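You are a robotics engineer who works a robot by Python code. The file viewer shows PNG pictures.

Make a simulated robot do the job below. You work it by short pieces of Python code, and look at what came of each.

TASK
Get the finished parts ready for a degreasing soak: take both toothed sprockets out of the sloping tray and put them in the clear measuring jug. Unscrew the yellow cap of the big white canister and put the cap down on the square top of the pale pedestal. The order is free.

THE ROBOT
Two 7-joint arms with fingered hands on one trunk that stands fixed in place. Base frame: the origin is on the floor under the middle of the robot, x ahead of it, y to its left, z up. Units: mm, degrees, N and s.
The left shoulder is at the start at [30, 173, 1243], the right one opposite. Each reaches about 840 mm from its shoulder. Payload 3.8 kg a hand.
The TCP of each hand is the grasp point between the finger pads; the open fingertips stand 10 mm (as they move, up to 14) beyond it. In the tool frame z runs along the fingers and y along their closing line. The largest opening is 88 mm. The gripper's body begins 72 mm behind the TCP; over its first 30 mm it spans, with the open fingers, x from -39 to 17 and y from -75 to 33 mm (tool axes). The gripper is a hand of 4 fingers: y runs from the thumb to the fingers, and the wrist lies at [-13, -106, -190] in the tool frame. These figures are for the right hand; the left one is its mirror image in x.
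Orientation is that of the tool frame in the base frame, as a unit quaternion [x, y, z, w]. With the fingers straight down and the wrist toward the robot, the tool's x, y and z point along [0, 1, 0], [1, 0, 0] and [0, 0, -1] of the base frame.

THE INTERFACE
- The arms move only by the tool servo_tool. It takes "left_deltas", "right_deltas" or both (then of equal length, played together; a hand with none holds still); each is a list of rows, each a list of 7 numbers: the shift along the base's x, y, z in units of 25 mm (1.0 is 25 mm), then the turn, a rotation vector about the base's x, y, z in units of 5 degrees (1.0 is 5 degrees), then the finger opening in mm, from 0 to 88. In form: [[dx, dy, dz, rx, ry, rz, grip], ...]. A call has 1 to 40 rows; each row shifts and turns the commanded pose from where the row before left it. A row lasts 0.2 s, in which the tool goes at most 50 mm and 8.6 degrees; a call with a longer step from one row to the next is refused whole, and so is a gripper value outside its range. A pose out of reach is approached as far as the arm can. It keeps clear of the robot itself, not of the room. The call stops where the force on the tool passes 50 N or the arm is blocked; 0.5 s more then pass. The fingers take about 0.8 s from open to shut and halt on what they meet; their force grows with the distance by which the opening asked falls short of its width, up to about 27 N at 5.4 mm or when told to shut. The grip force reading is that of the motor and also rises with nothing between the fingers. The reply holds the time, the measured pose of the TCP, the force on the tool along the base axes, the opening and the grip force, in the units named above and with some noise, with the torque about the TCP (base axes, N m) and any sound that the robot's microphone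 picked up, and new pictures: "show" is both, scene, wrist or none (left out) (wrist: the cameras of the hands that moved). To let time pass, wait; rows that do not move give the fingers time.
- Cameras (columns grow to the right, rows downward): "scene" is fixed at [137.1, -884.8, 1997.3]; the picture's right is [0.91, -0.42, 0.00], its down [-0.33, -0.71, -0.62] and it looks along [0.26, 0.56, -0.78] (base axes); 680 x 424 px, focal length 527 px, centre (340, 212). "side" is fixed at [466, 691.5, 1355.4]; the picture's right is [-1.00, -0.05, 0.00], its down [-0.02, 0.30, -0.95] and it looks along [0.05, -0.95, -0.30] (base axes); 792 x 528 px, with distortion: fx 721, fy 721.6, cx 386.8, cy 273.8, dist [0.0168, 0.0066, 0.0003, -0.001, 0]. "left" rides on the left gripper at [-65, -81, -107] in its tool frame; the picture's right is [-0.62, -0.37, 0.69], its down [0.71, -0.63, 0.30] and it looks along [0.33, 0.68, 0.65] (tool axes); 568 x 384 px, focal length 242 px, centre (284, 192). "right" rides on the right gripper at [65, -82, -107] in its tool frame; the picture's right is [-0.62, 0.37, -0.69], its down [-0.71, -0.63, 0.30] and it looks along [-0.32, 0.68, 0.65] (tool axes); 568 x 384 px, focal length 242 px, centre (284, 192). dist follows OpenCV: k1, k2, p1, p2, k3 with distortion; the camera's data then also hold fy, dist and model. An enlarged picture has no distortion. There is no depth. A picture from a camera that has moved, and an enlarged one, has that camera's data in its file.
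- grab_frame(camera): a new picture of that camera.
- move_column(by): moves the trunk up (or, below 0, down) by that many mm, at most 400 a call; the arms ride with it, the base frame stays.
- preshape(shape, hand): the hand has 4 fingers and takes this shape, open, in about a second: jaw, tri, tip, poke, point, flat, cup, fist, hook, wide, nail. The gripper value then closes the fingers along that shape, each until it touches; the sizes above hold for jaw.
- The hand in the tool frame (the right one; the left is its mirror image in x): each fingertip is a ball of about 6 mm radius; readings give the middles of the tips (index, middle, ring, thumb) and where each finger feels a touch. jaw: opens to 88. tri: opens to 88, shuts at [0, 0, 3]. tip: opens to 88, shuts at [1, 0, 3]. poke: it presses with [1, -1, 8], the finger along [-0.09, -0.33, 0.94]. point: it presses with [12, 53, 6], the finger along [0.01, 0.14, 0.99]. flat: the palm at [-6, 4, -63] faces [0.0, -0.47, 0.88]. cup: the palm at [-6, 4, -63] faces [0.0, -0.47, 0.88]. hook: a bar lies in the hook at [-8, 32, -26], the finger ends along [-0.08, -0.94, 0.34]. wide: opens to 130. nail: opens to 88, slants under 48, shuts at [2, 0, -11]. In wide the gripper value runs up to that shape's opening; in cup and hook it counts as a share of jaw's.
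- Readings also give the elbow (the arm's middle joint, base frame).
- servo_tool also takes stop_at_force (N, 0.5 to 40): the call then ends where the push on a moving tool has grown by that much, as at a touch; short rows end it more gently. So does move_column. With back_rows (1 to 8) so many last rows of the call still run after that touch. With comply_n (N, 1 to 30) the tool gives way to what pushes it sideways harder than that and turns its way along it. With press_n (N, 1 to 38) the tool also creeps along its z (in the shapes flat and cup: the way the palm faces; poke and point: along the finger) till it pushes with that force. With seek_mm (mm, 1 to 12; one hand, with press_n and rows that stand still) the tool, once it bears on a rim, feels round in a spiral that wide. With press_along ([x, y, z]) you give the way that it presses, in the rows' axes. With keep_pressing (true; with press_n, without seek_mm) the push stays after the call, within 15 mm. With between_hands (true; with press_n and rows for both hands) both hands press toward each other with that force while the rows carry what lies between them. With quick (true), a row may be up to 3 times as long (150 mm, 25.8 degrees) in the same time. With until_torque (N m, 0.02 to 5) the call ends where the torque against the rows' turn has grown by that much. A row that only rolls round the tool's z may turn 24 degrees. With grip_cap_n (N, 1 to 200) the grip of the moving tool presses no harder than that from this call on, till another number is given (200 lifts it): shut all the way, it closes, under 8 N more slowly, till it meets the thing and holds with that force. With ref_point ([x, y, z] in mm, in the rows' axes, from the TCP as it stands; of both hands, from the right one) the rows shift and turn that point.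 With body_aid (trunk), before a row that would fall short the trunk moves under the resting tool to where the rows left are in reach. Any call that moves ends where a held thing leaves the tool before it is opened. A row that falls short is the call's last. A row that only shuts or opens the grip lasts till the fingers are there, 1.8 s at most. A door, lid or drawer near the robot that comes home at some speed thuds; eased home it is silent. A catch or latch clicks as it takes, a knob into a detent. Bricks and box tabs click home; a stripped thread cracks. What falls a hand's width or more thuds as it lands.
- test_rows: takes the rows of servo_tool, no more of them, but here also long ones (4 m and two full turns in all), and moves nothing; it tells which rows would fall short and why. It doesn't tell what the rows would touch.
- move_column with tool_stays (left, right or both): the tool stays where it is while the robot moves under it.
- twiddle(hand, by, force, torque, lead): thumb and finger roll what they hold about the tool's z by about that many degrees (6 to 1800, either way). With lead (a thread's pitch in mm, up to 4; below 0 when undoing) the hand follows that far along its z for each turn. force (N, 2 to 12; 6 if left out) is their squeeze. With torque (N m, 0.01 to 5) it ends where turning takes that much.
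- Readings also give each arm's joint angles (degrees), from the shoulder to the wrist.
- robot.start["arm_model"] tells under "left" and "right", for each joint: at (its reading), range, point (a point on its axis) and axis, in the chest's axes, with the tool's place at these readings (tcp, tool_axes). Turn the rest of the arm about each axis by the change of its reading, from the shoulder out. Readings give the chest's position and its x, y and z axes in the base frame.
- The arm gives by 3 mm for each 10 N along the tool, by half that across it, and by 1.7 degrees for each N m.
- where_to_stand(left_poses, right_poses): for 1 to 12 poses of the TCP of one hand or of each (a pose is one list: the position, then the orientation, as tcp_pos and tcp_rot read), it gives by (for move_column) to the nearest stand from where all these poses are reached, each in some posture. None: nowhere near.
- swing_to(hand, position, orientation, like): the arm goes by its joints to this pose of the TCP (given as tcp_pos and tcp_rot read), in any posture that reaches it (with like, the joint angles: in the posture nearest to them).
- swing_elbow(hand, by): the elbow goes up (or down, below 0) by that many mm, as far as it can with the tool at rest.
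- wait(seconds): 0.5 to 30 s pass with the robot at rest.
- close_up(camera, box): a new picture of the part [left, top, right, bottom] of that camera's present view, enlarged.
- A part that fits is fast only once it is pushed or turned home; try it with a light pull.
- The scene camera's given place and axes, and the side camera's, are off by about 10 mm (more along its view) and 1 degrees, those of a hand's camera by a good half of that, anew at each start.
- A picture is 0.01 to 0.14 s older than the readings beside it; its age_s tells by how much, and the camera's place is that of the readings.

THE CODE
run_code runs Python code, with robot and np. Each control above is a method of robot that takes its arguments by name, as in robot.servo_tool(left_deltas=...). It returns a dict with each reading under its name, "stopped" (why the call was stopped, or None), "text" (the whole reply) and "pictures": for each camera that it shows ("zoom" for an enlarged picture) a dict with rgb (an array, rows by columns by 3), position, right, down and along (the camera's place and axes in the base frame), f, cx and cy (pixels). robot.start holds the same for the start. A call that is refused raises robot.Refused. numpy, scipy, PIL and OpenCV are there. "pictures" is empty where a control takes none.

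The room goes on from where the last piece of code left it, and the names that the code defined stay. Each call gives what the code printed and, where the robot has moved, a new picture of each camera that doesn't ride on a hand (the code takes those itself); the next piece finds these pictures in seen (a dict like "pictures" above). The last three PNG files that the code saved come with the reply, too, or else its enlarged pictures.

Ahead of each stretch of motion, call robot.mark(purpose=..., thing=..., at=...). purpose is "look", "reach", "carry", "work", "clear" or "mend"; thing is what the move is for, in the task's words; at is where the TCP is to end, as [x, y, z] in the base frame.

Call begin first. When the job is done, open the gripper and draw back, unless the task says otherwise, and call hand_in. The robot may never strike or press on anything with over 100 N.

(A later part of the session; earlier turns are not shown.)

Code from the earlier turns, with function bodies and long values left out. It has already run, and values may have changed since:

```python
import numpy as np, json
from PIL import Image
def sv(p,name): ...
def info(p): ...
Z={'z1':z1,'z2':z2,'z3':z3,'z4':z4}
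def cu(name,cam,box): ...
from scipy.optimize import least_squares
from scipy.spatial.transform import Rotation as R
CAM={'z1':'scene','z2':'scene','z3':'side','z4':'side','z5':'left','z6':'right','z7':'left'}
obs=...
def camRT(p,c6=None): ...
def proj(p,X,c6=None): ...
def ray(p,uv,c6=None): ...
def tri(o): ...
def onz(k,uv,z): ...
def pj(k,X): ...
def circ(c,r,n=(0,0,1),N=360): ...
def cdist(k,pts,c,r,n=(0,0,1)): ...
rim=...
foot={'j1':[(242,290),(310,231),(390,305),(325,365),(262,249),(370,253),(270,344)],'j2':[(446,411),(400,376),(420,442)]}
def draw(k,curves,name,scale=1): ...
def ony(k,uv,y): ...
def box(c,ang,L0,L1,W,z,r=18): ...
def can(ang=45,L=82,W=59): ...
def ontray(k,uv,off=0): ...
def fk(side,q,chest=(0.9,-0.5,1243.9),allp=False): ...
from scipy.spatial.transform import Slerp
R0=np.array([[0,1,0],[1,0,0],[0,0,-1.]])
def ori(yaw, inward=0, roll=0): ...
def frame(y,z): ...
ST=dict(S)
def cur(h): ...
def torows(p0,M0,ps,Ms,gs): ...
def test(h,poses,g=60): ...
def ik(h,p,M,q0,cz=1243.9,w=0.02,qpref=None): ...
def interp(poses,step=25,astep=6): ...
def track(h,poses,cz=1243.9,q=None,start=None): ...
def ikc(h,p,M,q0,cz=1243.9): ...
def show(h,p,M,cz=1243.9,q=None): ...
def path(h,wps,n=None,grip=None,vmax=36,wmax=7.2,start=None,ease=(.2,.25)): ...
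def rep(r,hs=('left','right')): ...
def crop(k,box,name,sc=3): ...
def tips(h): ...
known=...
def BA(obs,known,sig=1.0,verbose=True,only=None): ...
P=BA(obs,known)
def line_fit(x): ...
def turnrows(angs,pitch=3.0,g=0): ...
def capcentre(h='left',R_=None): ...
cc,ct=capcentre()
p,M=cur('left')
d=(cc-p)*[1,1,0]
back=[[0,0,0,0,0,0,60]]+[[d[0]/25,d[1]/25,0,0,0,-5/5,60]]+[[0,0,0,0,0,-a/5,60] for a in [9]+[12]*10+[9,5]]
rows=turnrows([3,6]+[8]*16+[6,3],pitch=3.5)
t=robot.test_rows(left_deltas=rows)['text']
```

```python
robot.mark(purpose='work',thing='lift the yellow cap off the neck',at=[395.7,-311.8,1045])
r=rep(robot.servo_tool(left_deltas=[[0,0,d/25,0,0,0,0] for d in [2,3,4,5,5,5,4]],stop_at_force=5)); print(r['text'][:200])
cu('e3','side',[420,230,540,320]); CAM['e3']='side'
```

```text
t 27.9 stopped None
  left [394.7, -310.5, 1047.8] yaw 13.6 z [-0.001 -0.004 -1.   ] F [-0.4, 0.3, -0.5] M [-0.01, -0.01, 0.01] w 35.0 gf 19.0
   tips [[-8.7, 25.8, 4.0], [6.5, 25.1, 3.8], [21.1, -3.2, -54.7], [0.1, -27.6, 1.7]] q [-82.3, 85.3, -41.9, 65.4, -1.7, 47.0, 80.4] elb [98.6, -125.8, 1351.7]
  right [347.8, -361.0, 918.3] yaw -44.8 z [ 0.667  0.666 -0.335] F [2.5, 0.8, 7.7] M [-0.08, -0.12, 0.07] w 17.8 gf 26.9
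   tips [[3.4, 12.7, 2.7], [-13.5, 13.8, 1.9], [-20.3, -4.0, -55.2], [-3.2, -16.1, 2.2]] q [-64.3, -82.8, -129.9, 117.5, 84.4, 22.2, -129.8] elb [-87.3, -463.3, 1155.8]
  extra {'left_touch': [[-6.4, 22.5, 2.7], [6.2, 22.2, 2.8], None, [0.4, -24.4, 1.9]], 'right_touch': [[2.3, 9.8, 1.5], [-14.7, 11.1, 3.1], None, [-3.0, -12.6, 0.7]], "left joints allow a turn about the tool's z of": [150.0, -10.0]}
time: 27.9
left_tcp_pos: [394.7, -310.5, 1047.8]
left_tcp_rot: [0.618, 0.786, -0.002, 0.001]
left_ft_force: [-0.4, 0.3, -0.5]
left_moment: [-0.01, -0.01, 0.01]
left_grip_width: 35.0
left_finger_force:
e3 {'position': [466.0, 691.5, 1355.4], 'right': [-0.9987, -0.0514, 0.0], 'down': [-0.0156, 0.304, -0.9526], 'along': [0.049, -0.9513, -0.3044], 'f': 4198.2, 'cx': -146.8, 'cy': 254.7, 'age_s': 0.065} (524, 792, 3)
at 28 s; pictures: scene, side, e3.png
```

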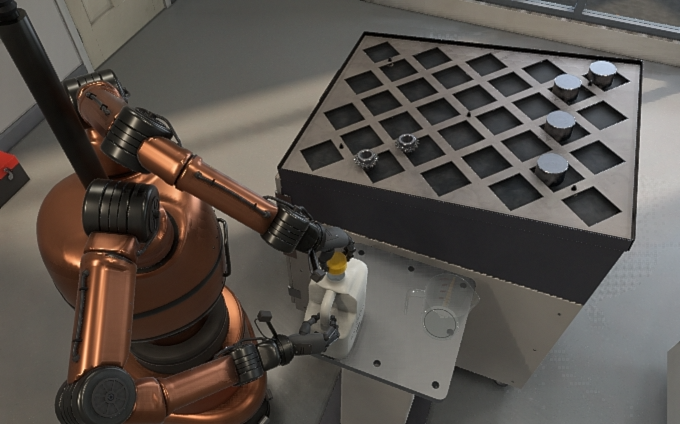

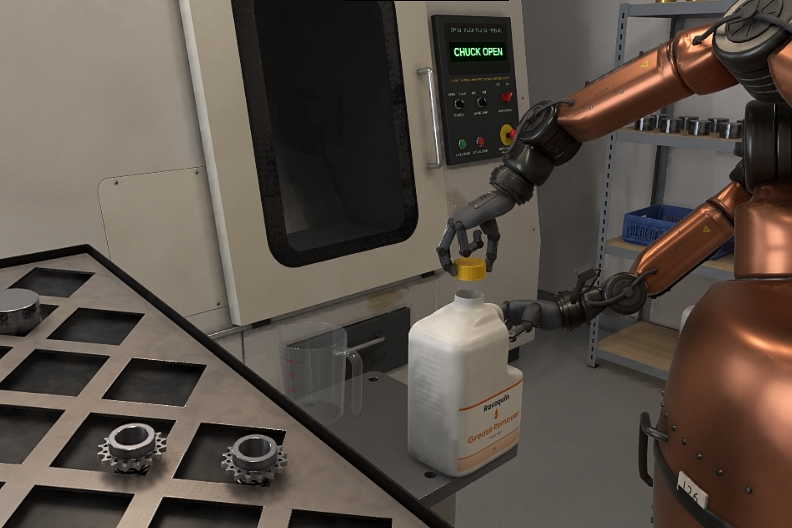

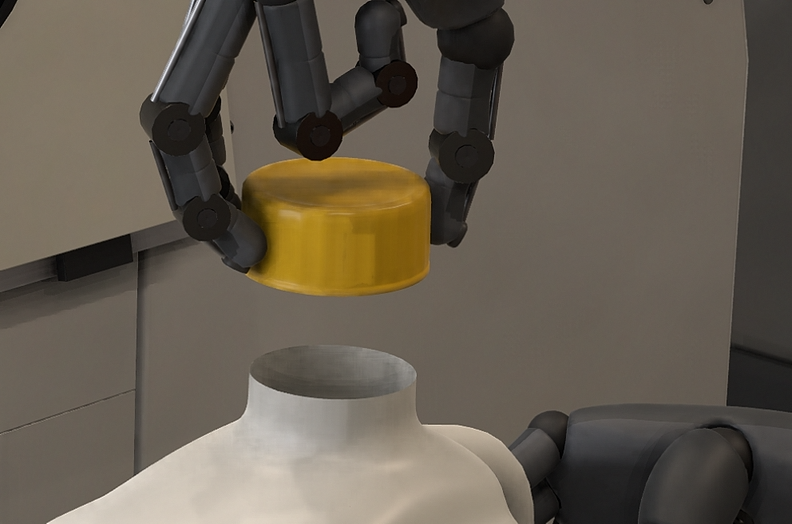

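```python
rim['d2']=[(318.5,86),(335,63.5),(365,45),(398,34),(335,93),(361,88),(387,79),(409,65)]
s=least_squares(lambda x:sum([cdist(k,p,x[:3],x[3]) for k,p in rim.items()],[]),[640,-420,900,58]);print('rim',s.x.round(1),np.round(s.fun,1)); JR=s.x
s=least_squares(lambda x:sum([cdist(k,p,x[:3],x[3]) for k,p in foot.items()],[]),[640,-420,750,45]);print('foot',s.x.round(1)); JF=s.x
tp=np.array([P[n] for n in ['a1','a2','a3','b1','b2','b3']]); co=np.linalg.lstsq(np.c_[tp[:,:2],np.ones(6)],tp[:,2],rcond=None)[0]; NT=np.array([-co[0],-co[1],1]);NT/=np.linalg.norm(NT);print(NT)
def pose7(p,M): return [float(v) for v in p]+R.from_matrix(M).as_quat().tolist()
def tiltx(M,a): return M@R.from_euler('x',a,degrees=True).as_matrix()
def az(a): return np.array([np.cos(np.radians(a)),np.sin(np.radians(a)),0])
MA=frame(az(15),-NT); GA=P['A']-2*NT
print('tilt check',ori(0,10)[:,2],tiltx(ori(0),10)[:,2])
MJ=ori(-25,10); GJ=np.array([JR[0],JR[1],795.])
for name,ps in [('A',[pose7(GA,MA)]),('jug',[pose7(GJ,MJ)])]+[('B rel %d off %d'%(a,o),[pose7(P['B']-2*NT-o*frame(az(16),-NT)[:,1],tiltx(frame(az(16),-NT),-a))]) for a,o in [(0,0),(4,0),(9,6),(12,6),(0,19.5),(4,19.5),(8,19.5)]]:
    r=robot.where_to_stand(right_poses=ps); print(name,r['text'])
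for xy,yw in [((570,-225),-60),((590,-240),-65),((550,-215),-65)]:
    print(xy,robot.where_to_stand(left_poses=[pose7([*xy,763],ori(yw))])['text'])
```

```text
rim [ 647.6 -412.5  895.4   60.9] [ 0.2  0.6  0.4 -0.6 -1.2 -3.4  0.1 -0.9 -1.7 -3.2 -2.9 -0.7 -0.6 -2.8
 -4.4 -1.2  0.5  2.3  0.9 -0.8 -1.3 -2.9  1.5  6.9  6.  -3.1 -0.1  6.4
  6.3]
foot [ 647.2 -410.7  750.2   40.6]
[-0.08355269  0.08865954  0.99255148]
tilt check [-0.17364818  0.         -0.98480775] [-0.17364818  0.         -0.98480775]
A by: None
jug by: None
B rel 0 off 0 by: None
B rel 4 off 0 by: None
B rel 9 off 6 by: None
B rel 12 off 6 by: None
B rel 0 off 19 by: None
B rel 4 off 19 by: None
B rel 8 off 19 by: None
(570, -225) by: -200.0
(590, -240) by: None
(550, -215) by: -200.0
at 28 s; pictures: scene, side
```

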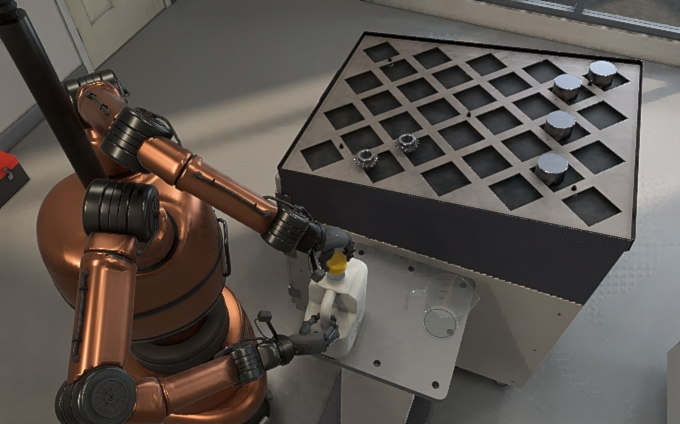

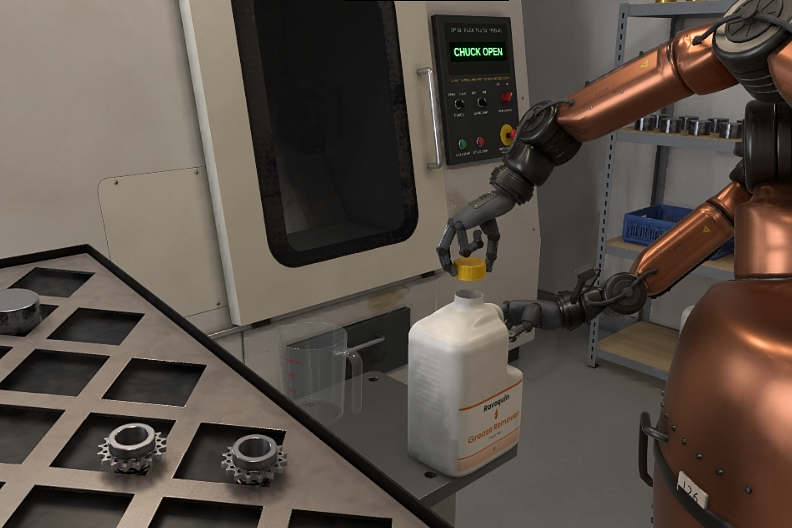

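```python
del rim['d2']
s=least_squares(lambda x:sum([cdist(k,p,x[:3],x[3]) for k,p in rim.items()],[]),[640,-420,900,58]);print('rim',s.x.round(1)); JR=s.x
def keypts(h,p,M):
    sx=1 if h=='right' else -1
    K=np.array([[0,0,0],[-9*sx,40,-35],[0,-45,-30],[-10*sx,0,-78],[-13*sx,-52,-118],[-13*sx,-80,-155],[-13*sx,-106,-190],[65*sx,-82,-107],[72*sx,-97,-122]],float)
    return K@M.T+p, np.array([25,25,15,30,38,45,58,15,22])
SPOT=np.array([560,-195,749.2+13.5])
n=22
ll=path('left',[([480,-250,1045],ori(-22)),([550,-202,1000],ori(-48)),(SPOT+[0,0,200],ori(-52))],n=n,grip=0,ease=(.15,.3)); LP=path.last
p,M=cur('right'); RW=np.array([295,-415,1120.])
rr=path('right',[(p-52*M[:,2],M),([285,-420,1020],Slerp([0,1],R.from_matrix([M,R0]))(.45).as_matrix()),(RW,ori(-5))],n=n,grip=[(0,50),(.2,54),(1,62)],ease=(.2,.25)); RP=path.last
o=[]
for i in range(n):
    a,ra=keypts('left',LP[0][i],LP[1][i]); b,rb=keypts('right',RP[0][i],RP[1][i])
    o.append((np.linalg.norm(a[:,None]-b[None],axis=2)-ra[:,None]-rb[None]).min())
print(np.round(o))
for a in (np.array(rr),np.array(ll)): print((np.linalg.norm(a[:,:3],axis=1)*25).round(0),(np.linalg.norm(a[:,3:6],axis=1)*5).round(1))
print(robot.test_rows(left_deltas=ll,right_deltas=rr)['text'])
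```

```text
rim [ 645.9 -410.7  895.3   59.1]
[ 98. 104. 116. 132. 144. 152. 155. 160. 166. 174. 179. 185. 193. 203.
 214. 226. 234. 239. 242. 245. 247. 248.]
[ 3. 11. 17. 18. 14. 14. 14. 14. 13. 13. 13. 12. 12. 12. 12. 12. 12. 10.
  8.  6.  4.  1.] [0.  0.  0.  0.  4.4 5.3 5.3 5.3 5.3 5.3 5.3 5.3 5.3 5.3 5.3 5.3 5.3 4.3
 3.3 2.4 1.4 0.5]
[ 2.  5.  9. 12. 12. 12. 12. 12. 12. 13. 13. 15. 16. 17. 16. 15. 12. 12.
 11.  9.  5.  2.] [0.6 1.8 3.1 4.1 4.1 4.1 4.1 4.1 4.1 4.1 4.1 4.1 4.1 4.1 4.1 4.  3.3 1.4
 1.1 0.8 0.5 0.2]
every row is in reach
left fingertips at the last pose, as now bent (base frame): [[569.0, -220.0, 957.0], [581.0, -211.0, 958.0], [574.0, -180.0, 1016.0], [543.0, -174.0, 959.0]]
right fingertips at the last pose, as now bent (base frame): [[307.0, -413.0, 1116.0], [307.0, -430.0, 1117.0], [288.0, -435.0, 1174.0], [278.0, -416.0, 1117.0]]
at 28 s; pictures: scene, side
```

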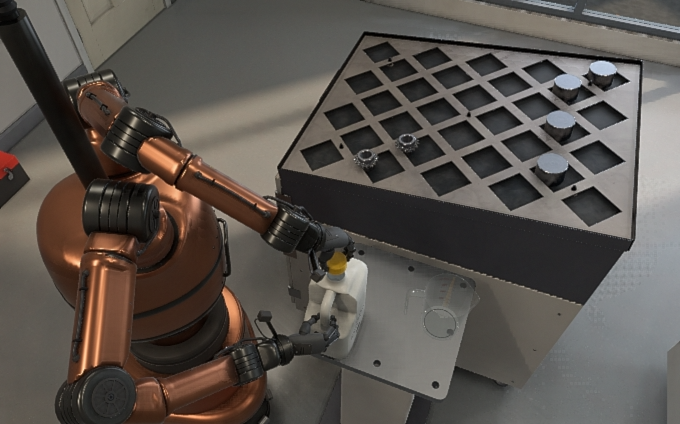

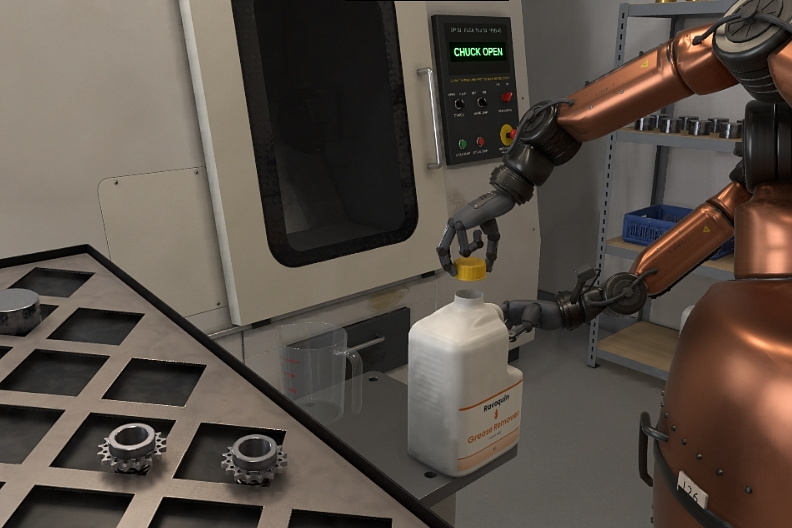

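```python
robot.mark(purpose='clear',thing='canister handle',at=RW.tolist())
r=rep(robot.servo_tool(right_deltas=[[0]*6+[50]]),['right'])
if r['right_grip_width']>40 and not r['stopped']:
    robot.mark(purpose='carry',thing='yellow cap to the pedestal top',at=SPOT.tolist())
    r=rep(robot.servo_tool(left_deltas=ll,right_deltas=rr,show='wrist'))
    for k in ['left','right']:
        Z[k+'3']=r['pictures'][k]; CAM[k+'3']=k; sv(r['pictures'][k],k+'3.png')
```

```text
t 30.3 stopped None
  right [347.9, -361.2, 918.6] yaw -44.7 z [ 0.665  0.666 -0.337] F [1.0, 0.3, 0.1] M [-0.02, 0.02, -0.01] w 48.8 gf 0.1
   tips [[7.0, 30.6, 3.4], [-6.9, 30.6, 3.4], [-20.8, -5.5, -47.5], [-0.5, -32.1, 1.9]] q [-64.2, -82.9, -129.9, 117.5, 84.2, 22.3, -129.8] elb [-87.3, -463.3, 1155.8]
  extra {'left_mean force': [-0.14, -0.23, -0.14], 'left_touch': [[-6.0, 21.7, 3.7], [6.4, 21.6, 3.6], None, [1.1, -24.4, 2.3]], 'right_mean force': [-0.09, 0.23, 0.37], "right joints allow a turn about the tool's z of": [0.0, -110.0]}
t 35.2 stopped None
  left [561.2, -195.4, 960.8] yaw -51.5 z [ 0.007  0.005 -1.   ] F [-0.2, -0.1, 0.8] M [0.01, -0.01, 0.01] w 35.0 gf 18.8
   tips [[-8.7, 25.8, 4.0], [6.5, 25.1, 3.8], [21.1, -3.2, -54.7], [0.1, -27.6, 1.7]] q [-21.0, 77.6, 8.8, 66.8, -34.3, 13.4, -2.7] elb [329.4, 70.6, 1316.4]
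  right [294.3, -414.6, 1118.8] yaw -5.8 z [ 0.001 -0.007 -1.   ] F [0.1, -0.8, 0.6] M [-0.03, -0.02, -0.01] w 59.9 gf 0.0
   tips [[6.8, 36.3, 2.8], [-7.8, 37.1, 2.9], [-20.8, -5.5, -47.5], [-1.6, -36.7, 2.9]] q [-45.7, 14.6, -105.7, 136.7, 83.5, 31.6, -126.4] elb [104.3, -255.0, 1547.0]
  extra {'left_touch': [[-5.5, 22.6, 2.6], [5.7, 21.5, 3.4], None, [-0.5, -23.6, 1.8]], "left joints allow a turn about the tool's z of": [40.0, -90.0], "right joints allow a turn about the tool's z of": [320.0, -200.0]}
at 35 s; pictures: scene, side, left3.png, right3.png
```

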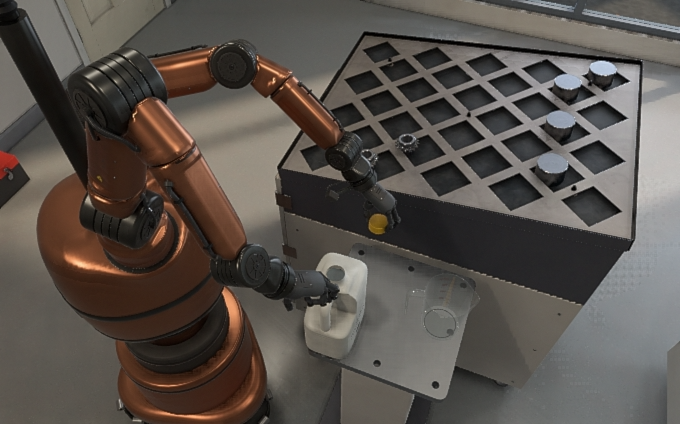

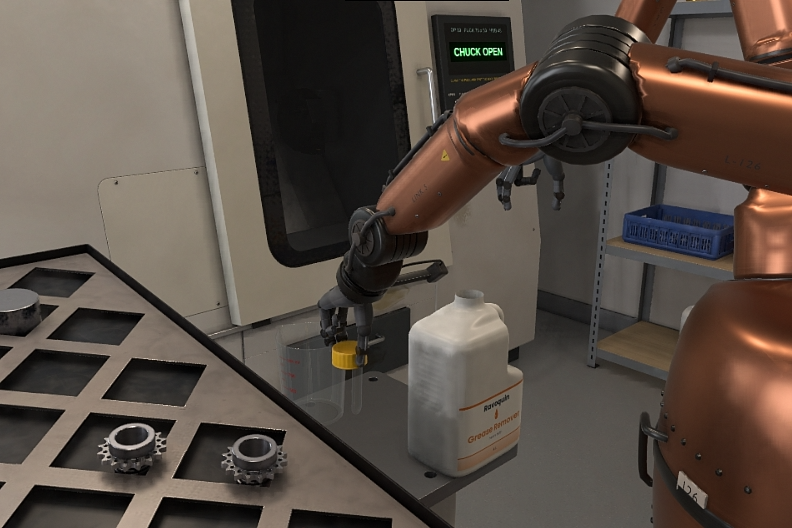

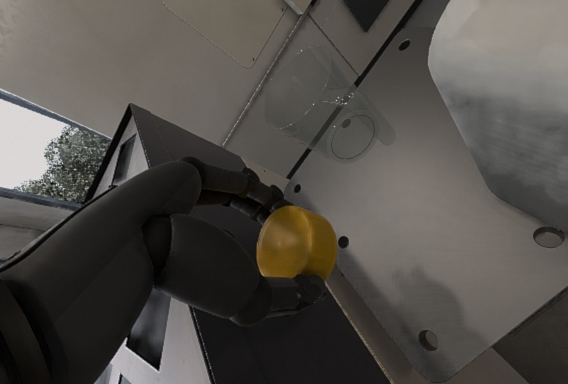

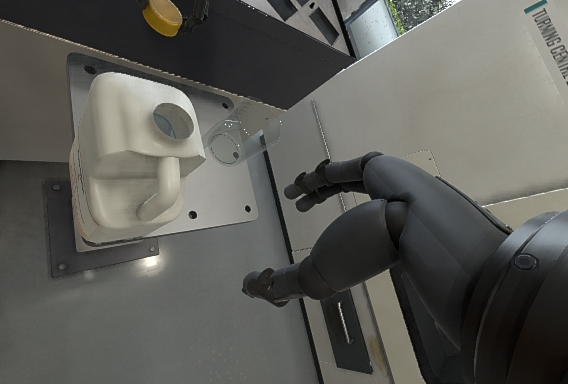

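```python
cu('f1','left',[250,25,430,205]); CAM['f1']='left'
cu('f2','right',[190,85,300,225]); CAM['f2']='right'
cs=[circ(JR[:3],JR[3]),circ(JF[:3],JF[3])]+[P[n] for n in P if n[0]=='H']
draw('f1',cs,'o1.png',2);draw('f2',cs,'o2.png',2)
im=np.clip((Z['f1']['rgb'].astype(float)-40)*3,0,255).astype(np.uint8); Image.fromarray(im).resize((1136,768),Image.BICUBIC).save('o3.png')
```

```text
f1 {'position': [458.4, -172.1, 1066.6], 'right': [-0.7105, -0.0957, -0.6973], 'down': [0.1686, 0.9387, -0.3006], 'along': [0.6832, -0.3311, -0.6507], 'f': 516.1, 'cx': 164.5, 'cy': 356.3, 'age_s': 0.063} (384, 568, 3)
f2 {'position': [219.3, -341.1, 1224.9], 'right': [0.3057, -0.6495, 0.6961], 'down': [-0.7003, -0.6488, -0.2977], 'along': [0.6451, -0.3964, -0.6532], 'f': 663.6, 'cx': 391.0, 'cy': 293.5, 'age_s': 0.092} (384, 568, 3)
at 35 s; pictures: o1.png, o2.png, o3.png
```

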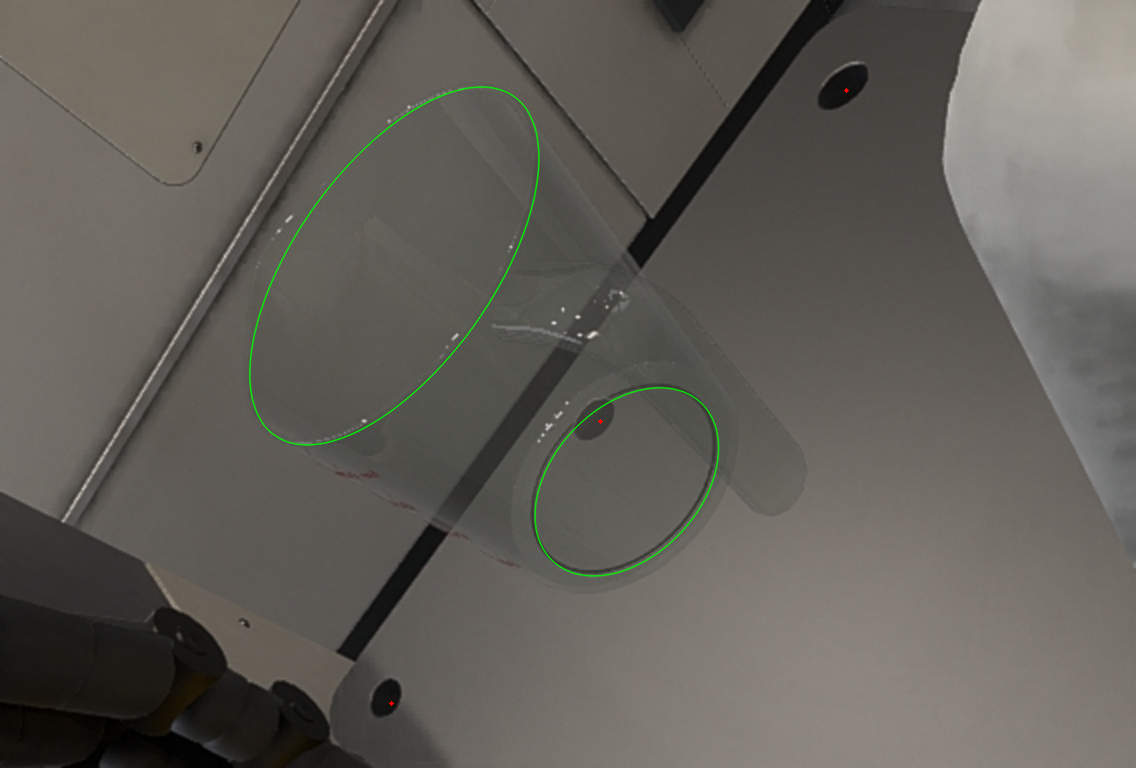

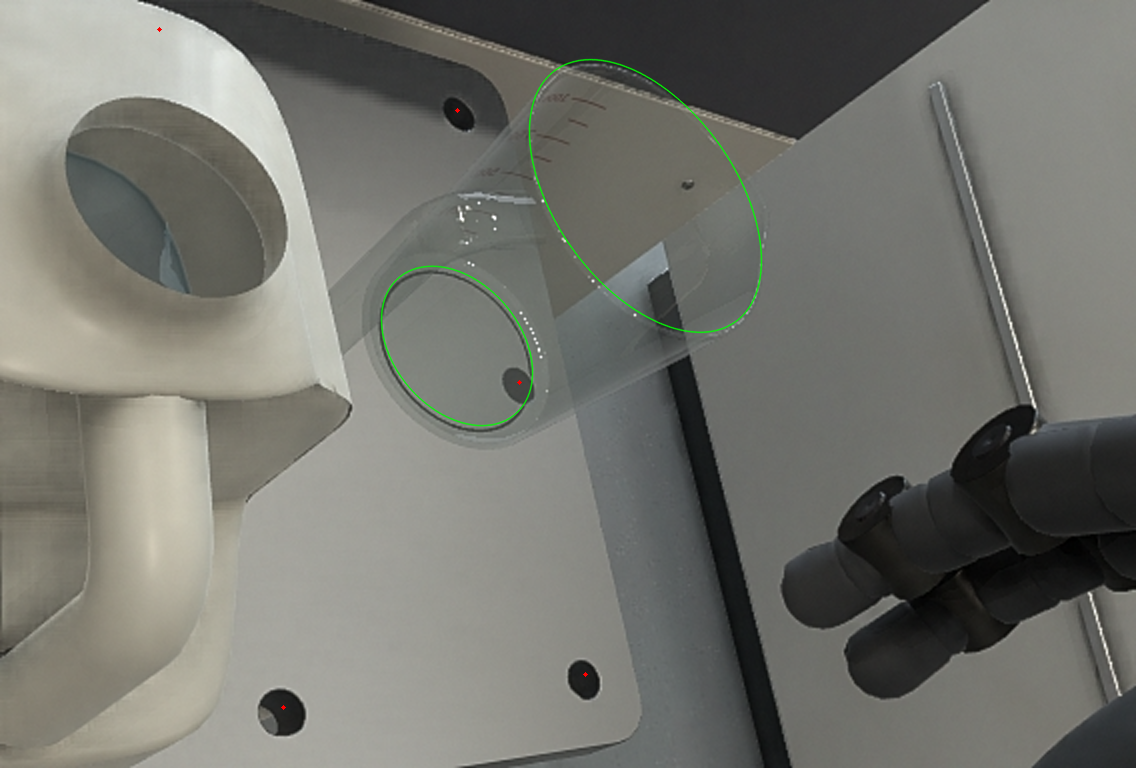

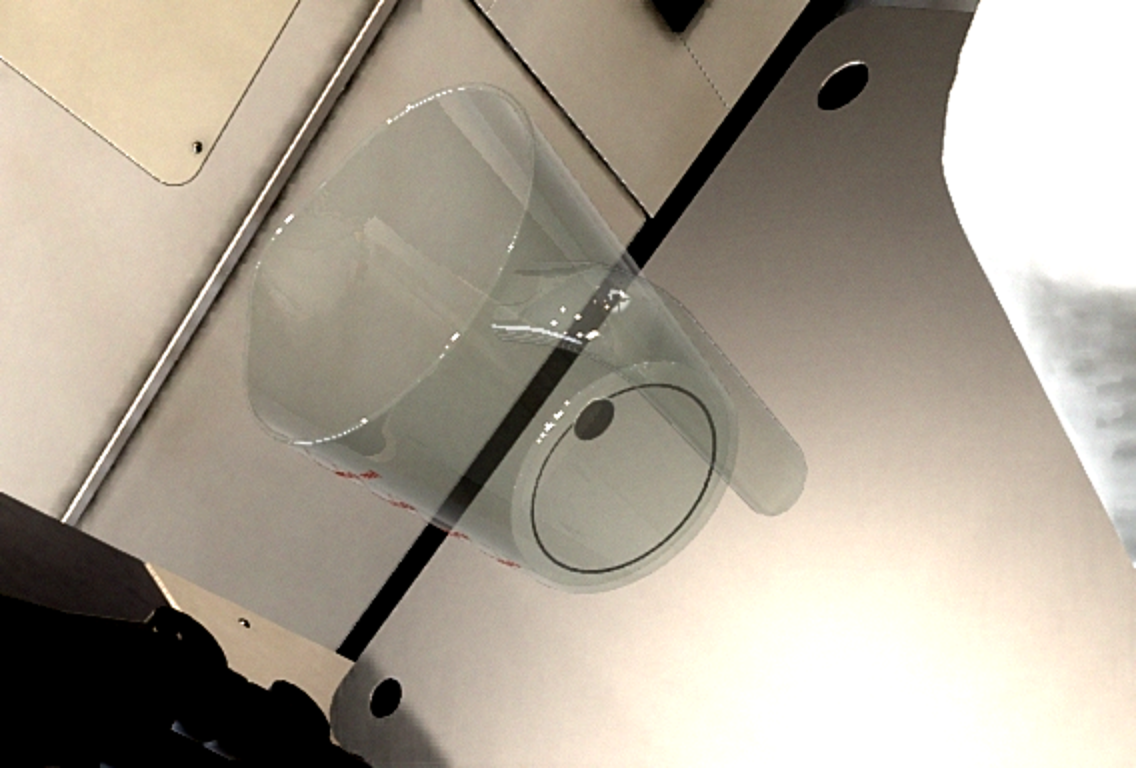

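```python
obs['H5'].update({'f1':(421.5,43),'f2':(292,339.5)}); obs['H4'].update({'f1':(297,209.5),'f2':(259,192.5)}); obs['H3'].update({'f1':(193,349),'f2':(229,57)}); obs['H6']['f2']=(141,356)
obs['H1']['left3']=(428.5,340)
P=BA(obs,known,only=['H1','H4','A','B'])
robot.mark(purpose='carry',thing='yellow cap to the pedestal top',at=SPOT.tolist())
r=rep(robot.move_column(by=-150,tool_stays='right')); print(r['chest position'])
```

```text
scene [ 3.74 -6.73 -1.97 -0.32  0.06  0.86]
side [-2.73  5.18 -8.94 -0.35 -0.23 -0.2 ]
left [-1.51 -2.47  1.7  -0.24  0.59  0.26]
right [-3.770e+00  1.840e+00 -1.377e+01 -8.000e-02 -2.500e-01 -1.000e-02]
H1 [ 554.3 -129.3  749.5] [1.2 1.  1.6] {'z1': [0.6, -0.3], 'z6': [-0.2, 0.1], 'z7': [0.1, -0.9], 'left3': [0.7, 0.6]}
H4 [ 658.3 -445.2  749.5] [1.5 1.3 1.6] {'z1': [0.6, -0.5], 'z6': [0.2, 1.1], 'z3': [-0.2, -0.4], 'd2': [-1.2, 0.1], 'f1': [1.3, 0.0], 'f2': [0.7, -0.5]}
A [638.5  40.  955.5] [1.1 0.8 1.6] {'z2': [-0.1, -0.8], 'z4': [0.6, 0.5], 'z5': [-0.0, -1.2]}
B [767.4  40.9 966.6] [1.6 1.  1.7] {'z2': [-0.1, 0.3], 'z4': [0.4, 0.3], 'z5': [-1.1, -0.7]}
known [('d3', [0.3, -0.3]), ('d3', [-0.9, 0.8]), ('d3', [-0.6, -3.8]), ('d3', [1.4, -2.4]), ('d1', [2.2, 0.7]), ('d1', [0.5, 1.7]), ('d1', [3.9, 4.7]), ('d1', [0.8, -0.1]), ('d1', [-3.8, -0.6]), ('d2', [-2.4, 1.3]), ('d2', [-1.6, 0.4]), ('d2', [2.4, 3.3])]
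t 37.9 stopped None
  left [560.1, -194.8, 810.9] yaw -51.5 z [ 0.007  0.005 -1.   ] F [-0.2, 0.0, -0.3] M [0.04, 0.01, 0.0] w 35.0 gf 19.0
   tips [[-8.7, 25.8, 4.0], [6.5, 25.1, 3.8], [21.1, -3.2, -54.7], [0.1, -27.6, 1.7]] q [-20.4, 77.9, 9.9, 66.6, -37.5, 13.6, -0.5] elb [330.3, 74.9, 1168.2]
  right [293.8, -414.0, 1121.2] yaw -5.7 z [-0.    -0.006 -1.   ] F [0.1, -0.3, 0.0] M [-0.03, -0.02, 0.0] w 59.9 gf 0.1
   tips [[6.8, 36.3, 2.8], [-7.8, 37.1, 2.9], [-20.8, -5.5, -47.5], [-1.6, -36.7, 2.9]] q [-59.5, 38.2, -135.3, 122.9, 64.4, 64.2, -95.7] elb [142.8, -134.8, 1398.1]
  extra {'left_touch': [[-5.0, 21.8, 3.6], [6.0, 22.1, 3.1], None, [0.2, -23.6, 2.7]]}
[-0.6, -0.6, 1095.3]
at 38 s; pictures: scene, side
```

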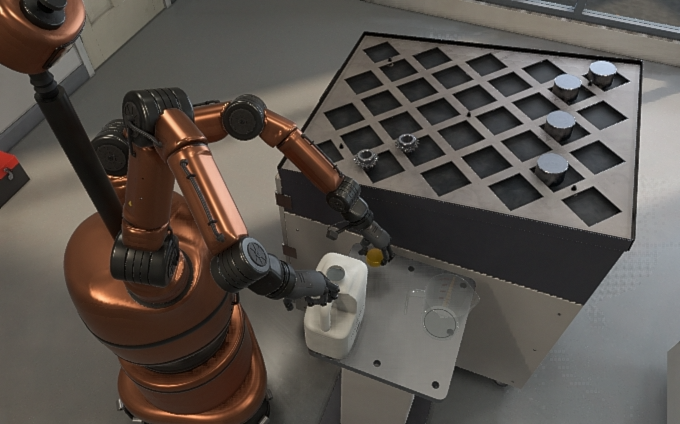

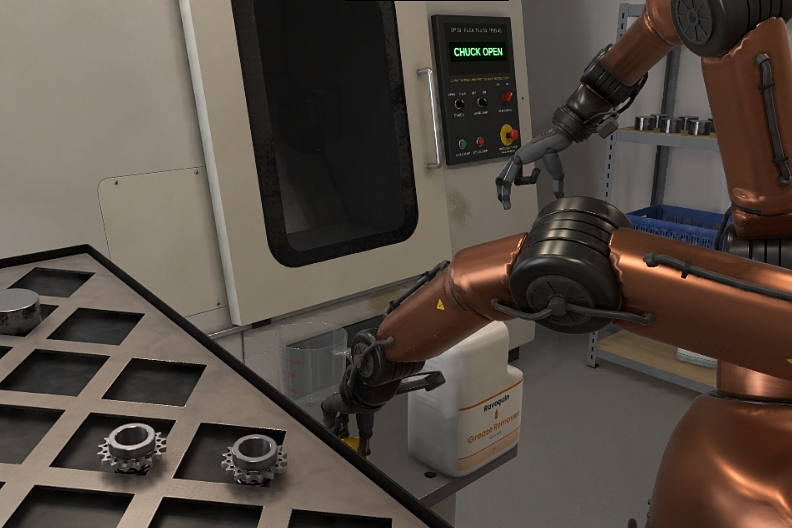

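```python
rows=[[0,0,-d/25,0,0,0,0] for d in [5]*8+[4,3,2,2,2,2]]
r=rep(robot.servo_tool(left_deltas=rows,stop_at_force=2.5,show='wrist'),['left']); sv(r['pictures']['left'],'l.png'); Z['left4']=r['pictures']['left'];CAM['left4']='left'
cu('g1','scene',[330,215,450,305]); CAM['g1']='scene'
```

```text
t 40.8 stopped stopped in row 12 (left hand): the force on the tool changed by as much as was asked; the commanded pose now lies on the row's line, as far along as the tool got
  left [561.3, -196.2, 762.9] yaw -51.5 z [ 0.008  0.003 -1.   ] F [0.1, -0.5, 1.5] M [0.02, 0.01, 0.03] w 34.0 gf 24.2
   tips [[-6.4, 25.2, 4.5], [6.5, 25.1, 3.8], [21.1, -3.2, -54.7], [-0.1, -27.2, 1.8]] q [-19.3, 84.6, 9.1, 62.1, -37.9, 11.1, -1.6] elb [336.6, 65.5, 1129.4]
  extra {'left_touch': [[-6.2, 21.3, 2.8], [5.7, 21.9, 2.9], None, [0.2, -23.5, 2.2]], "left joints allow a turn about the tool's z of": [40.0, -80.0], 'stopped in row 12 (left hand)': "the force on the tool changed by as much as was asked; the commanded pose now lies on the row's line, as far along as the tool got"}
g1 {'position': [137.1, -884.8, 1997.3], 'right': [0.9096, -0.4154, 0.0], 'down': [-0.3257, -0.7132, -0.6207], 'along': [0.2578, 0.5647, -0.784], 'f': 2484.8, 'cx': 104.4, 'cy': -14.1, 'age_s': 0.094} (424, 680, 3)
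at 41 s; pictures: scene, side, l.png, g1.png
```

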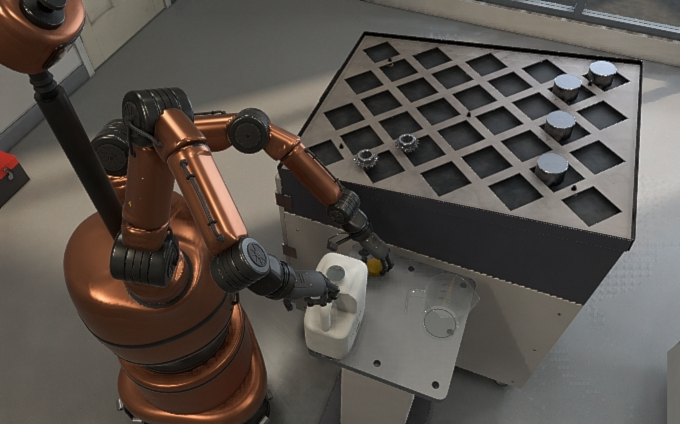

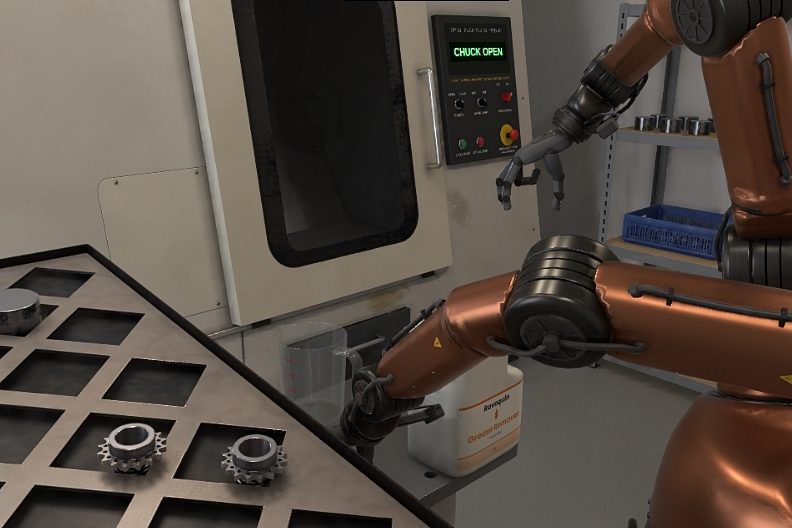

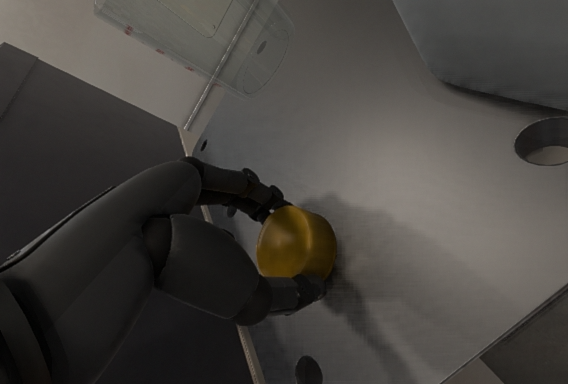

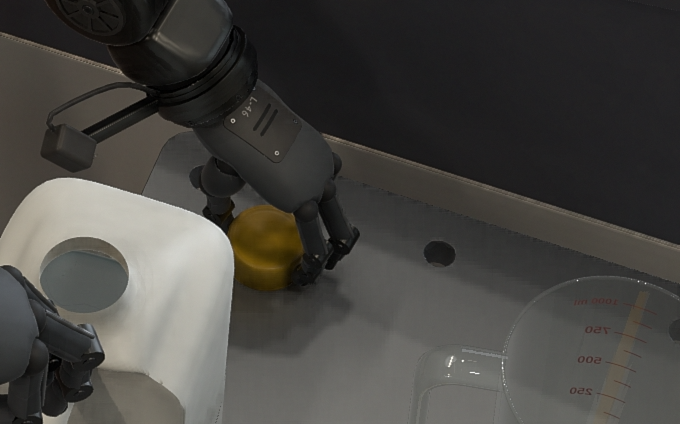

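```python
def armpts(h,q,cz):
    p,M,pts=fk(h,q,(0.9,-0.5,cz),True); a,ra=keypts(h,p,M)
    e,w,s_=pts[3],pts[5],pts[1]
    ex=[e+(w-e)*t for t in np.linspace(0,.85,6)]+[s_+(e-s_)*t for t in np.linspace(.2,.85,4)]
    return np.r_[a,ex],np.r_[ra,[62]+[48]*5+[52]*4]
def qtrack(h,PM,cz,q=None):
    q=np.array(ST[h+'_joint angles']) if q is None else q; out=[]
    for p,M in zip(*PM): q,e=ik(h,p,M,q,cz); out.append((q,e))
    return out
MA=frame(az(8),-NT); GA=P['A']-2*NT; PA=GA+48*NT
LPARK=np.array([340,320,1110.])
p,M=cur('left')
ll=path('left',[(p+[-3,3,120],ori(-51)),([520,-110,1040],ori(-42)),([440,90,1110],ori(-15)),(LPARK,ori(15))],n=28,grip=62,ease=(.15,.25)); LP=path.last
rr=path('right',[([430,-250,1120],ori(-2)),([600,0,1070],MA),(PA,MA)],n=25,grip=60,ease=(.25,.3)); RP=path.last
k=9
rr=[[0]*6+[60]]*k+rr; ll=ll+[[0]*6+[62]]*(len(rr)-len(ll))
RPf=(np.r_[[cur('right')[0]]*k,RP[0]],np.r_[[cur('right')[1]]*k,RP[1]]); m=len(rr)-len(LP[0]); LPf=(np.r_[LP[0],[LP[0][-1]]*m],np.r_[LP[1],[LP[1][-1]]*m])
ql=qtrack('left',LPf,1095);qr=qtrack('right',RPf,1095);o=[]
for (a,_),(b,__) in zip(ql,qr):
    a,ra=armpts('left',a,1095);b,rb=armpts('right',b,1095);o.append((np.linalg.norm(a[:,None]-b[None],axis=2)-ra[:,None]-rb[None]).min())
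print(np.round(o)); print(ql[-1],qr[-1])
for a in (np.array(rr),np.array(ll)): print((np.linalg.norm(a[:,:3],axis=1)*25).round(0),(np.linalg.norm(a[:,3:6],axis=1)*5).round(1))
print(robot.test_rows(left_deltas=ll,right_deltas=rr)['text'])
```

```text
[211. 211. 209. 208. 207. 205. 192. 184. 182. 183. 181. 169. 159. 147.
 137. 129. 122. 118. 115. 115. 115. 110. 105. 101.  97.  93.  89.  86.
  82.  80.  80.  80.  80.  80.]
(array([-10.29029357, -21.85703492, -18.55284119, 132.09929079,
       -48.3938036 ,  34.75431761,  31.23775996]), np.float64(1.306137328111472e-11)) (array([-60.736272  ,  90.49260636, -92.79827818,  75.14980895,
        85.81895445,  48.15965106, -30.18703539]), np.float64(9.4314024051866e-05))
[ 0.  0.  0.  0.  0.  0.  0.  0.  0.  3.  8. 14. 19. 24. 30. 34. 33. 33.
 33. 35. 36. 36. 36. 35. 34. 32. 30. 24. 23. 21. 17. 12.  7.  2.] [0.  0.  0.  0.  0.  0.  0.  0.  0.  0.  0.1 0.2 0.3 0.4 0.5 0.6 0.6 0.6
 1.  1.4 1.4 1.4 1.4 1.4 1.4 1.4 1.4 0.8 0.  0.  0.  0.  0.  0. ]
[ 4. 13. 21. 29. 34. 33. 36. 38. 38. 35. 30. 31. 35. 37. 38. 37. 36. 34.
 34. 34. 35. 32. 28. 23. 18. 13.  8.  3.  0.  0.  0.  0.  0.  0.] [0.  0.1 0.1 0.2 0.2 0.9 1.7 1.7 1.7 1.7 2.3 4.1 4.1 4.1 4.1 4.1 4.1 4.2
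 4.2 4.2 4.2 3.9 3.3 2.7 2.1 1.5 0.9 0.3 0.  0.  0.  0.  0.  0. ]
every row is in reach
left fingertips at the last pose, as now bent (base frame): [[365.0, 321.0, 1107.0], [361.0, 334.0, 1107.0], [331.0, 341.0, 1165.0], [313.0, 314.0, 1109.0]]
right fingertips at the last pose, as now bent (base frame): [[670.0, 55.0, 1000.0], [673.0, 41.0, 1002.0], [628.0, 26.0, 1050.0], [599.0, 37.0, 997.0]]
at 41 s; pictures: scene, side
```

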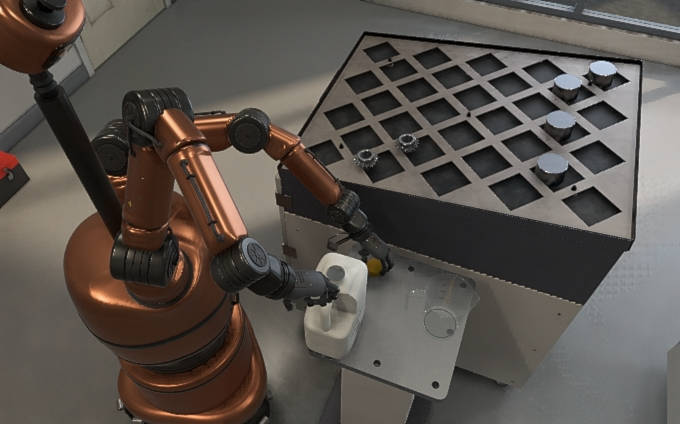

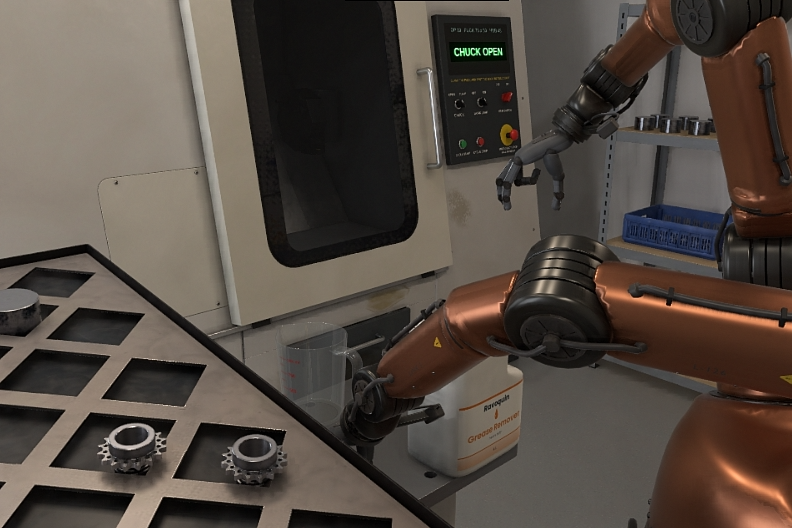

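```python
robot.mark(purpose='clear',thing='yellow cap',at=LPARK.tolist())
r=rep(robot.servo_tool(left_deltas=[[0]*6+[62]]),['left'])
if r['left_grip_width']>55 and not r['stopped']:
    robot.mark(purpose='reach',thing='first toothed sprocket (left hand draws back from the cap)',at=GA.tolist())
    r=rep(robot.servo_tool(left_deltas=ll,right_deltas=rr,show='wrist')); print(r['chest position'])
    Z['right4']=r['pictures']['right']; CAM['right4']='right'; sv(Z['right4'],'r.png')
    cu('i1','right',[150,130,380,340]); CAM['i1']='right'
    cu('i2','side',[160,340,360,500]); CAM['i2']='side'
    cs=[circ(P[n],23,NT) for n in 'AB']+[circ(P[n],16,NT) for n in 'AB']+[circ(P['A']-12.5*NT,23,NT)]+list(tips('right'))
    draw('i1',cs,'o1.png',2);draw('i2',cs,'o2.png',1.5)
```

```text
t 42.1 stopped None
  left [559.7, -195.9, 762.4] yaw -51.5 z [ 0.007  0.005 -1.   ] F [-0.1, 0.0, 0.1] M [0.01, 0.0, -0.02] w 62.5 gf 0.1
   tips [[-7.2, 37.7, 3.8], [7.8, 37.5, 2.7], [21.1, -5.7, -46.4], [-0.2, -38.6, 1.4]] q [-19.4, 84.5, 8.9, 62.4, -37.9, 10.9, -1.4] elb [333.1, 63.4, 1133.6]
  extra {'left_mean force': [-0.08, -0.05, 0.55], 'right_mean force': [-0.13, -0.08, 0.18], "left joints allow a turn about the tool's z of": [40.0, -80.0]}
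t 49.2 stopped None
  left [339.1, 321.3, 1110.6] yaw 14.8 z [ 0.    -0.003 -1.   ] F [-0.9, -0.9, 0.8] M [0.03, 0.01, -0.01] w 62.1 gf 0.0
   tips [[-7.0, 37.1, 4.1], [7.8, 37.5, 2.7], [21.1, -5.7, -46.4], [-0.2, -38.6, 1.4]] q [-12.0, -22.0, -20.1, 132.2, -48.9, 34.9, 31.2] elb [-53.9, 309.5, 1377.8]
  right [637.1, 44.2, 1001.4] yaw 8.2 z [ 0.077 -0.088 -0.993] F [0.2, -0.2, -0.4] M [-0.01, -0.01, 0.02] w 59.3 gf 0.0
   tips [[6.8, 36.3, 2.8], [-7.1, 35.6, 2.1], [-20.8, -5.5, -47.5], [-1.6, -36.7, 2.9]] q [-60.3, 89.7, -91.6, 74.6, 84.2, 47.4, -29.6] elb [219.9, 69.8, 1190.5]
  extra {"left joints allow a turn about the tool's z of": [200.0, -160.0], "right joints allow a turn about the tool's z of": [70.0, -80.0]}
[0.0, 0.3, 1096.9]
i1 {'position': [537.5, 104.8, 1095.9], 'right': [0.3939, -0.4963, 0.7736], 'down': [-0.5018, -0.8213, -0.2714], 'along': [0.7701, -0.2813, -0.5725], 'f': 442.4, 'cx': 318.7, 'cy': 113.4, 'age_s': 0.094} (384, 568, 3)
i2 {'position': [466.0, 691.5, 1355.4], 'right': [-0.9987, -0.0514, 0.0], 'down': [-0.0156, 0.304, -0.9526], 'along': [0.049, -0.9513, -0.3044], 'f': 2366.2, 'cx': 810.8, 'cy': -216.6, 'age_s': 0.078} (524, 792, 3)
at 49 s; pictures: scene, side, i2.png, o1.png, o2.png
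```

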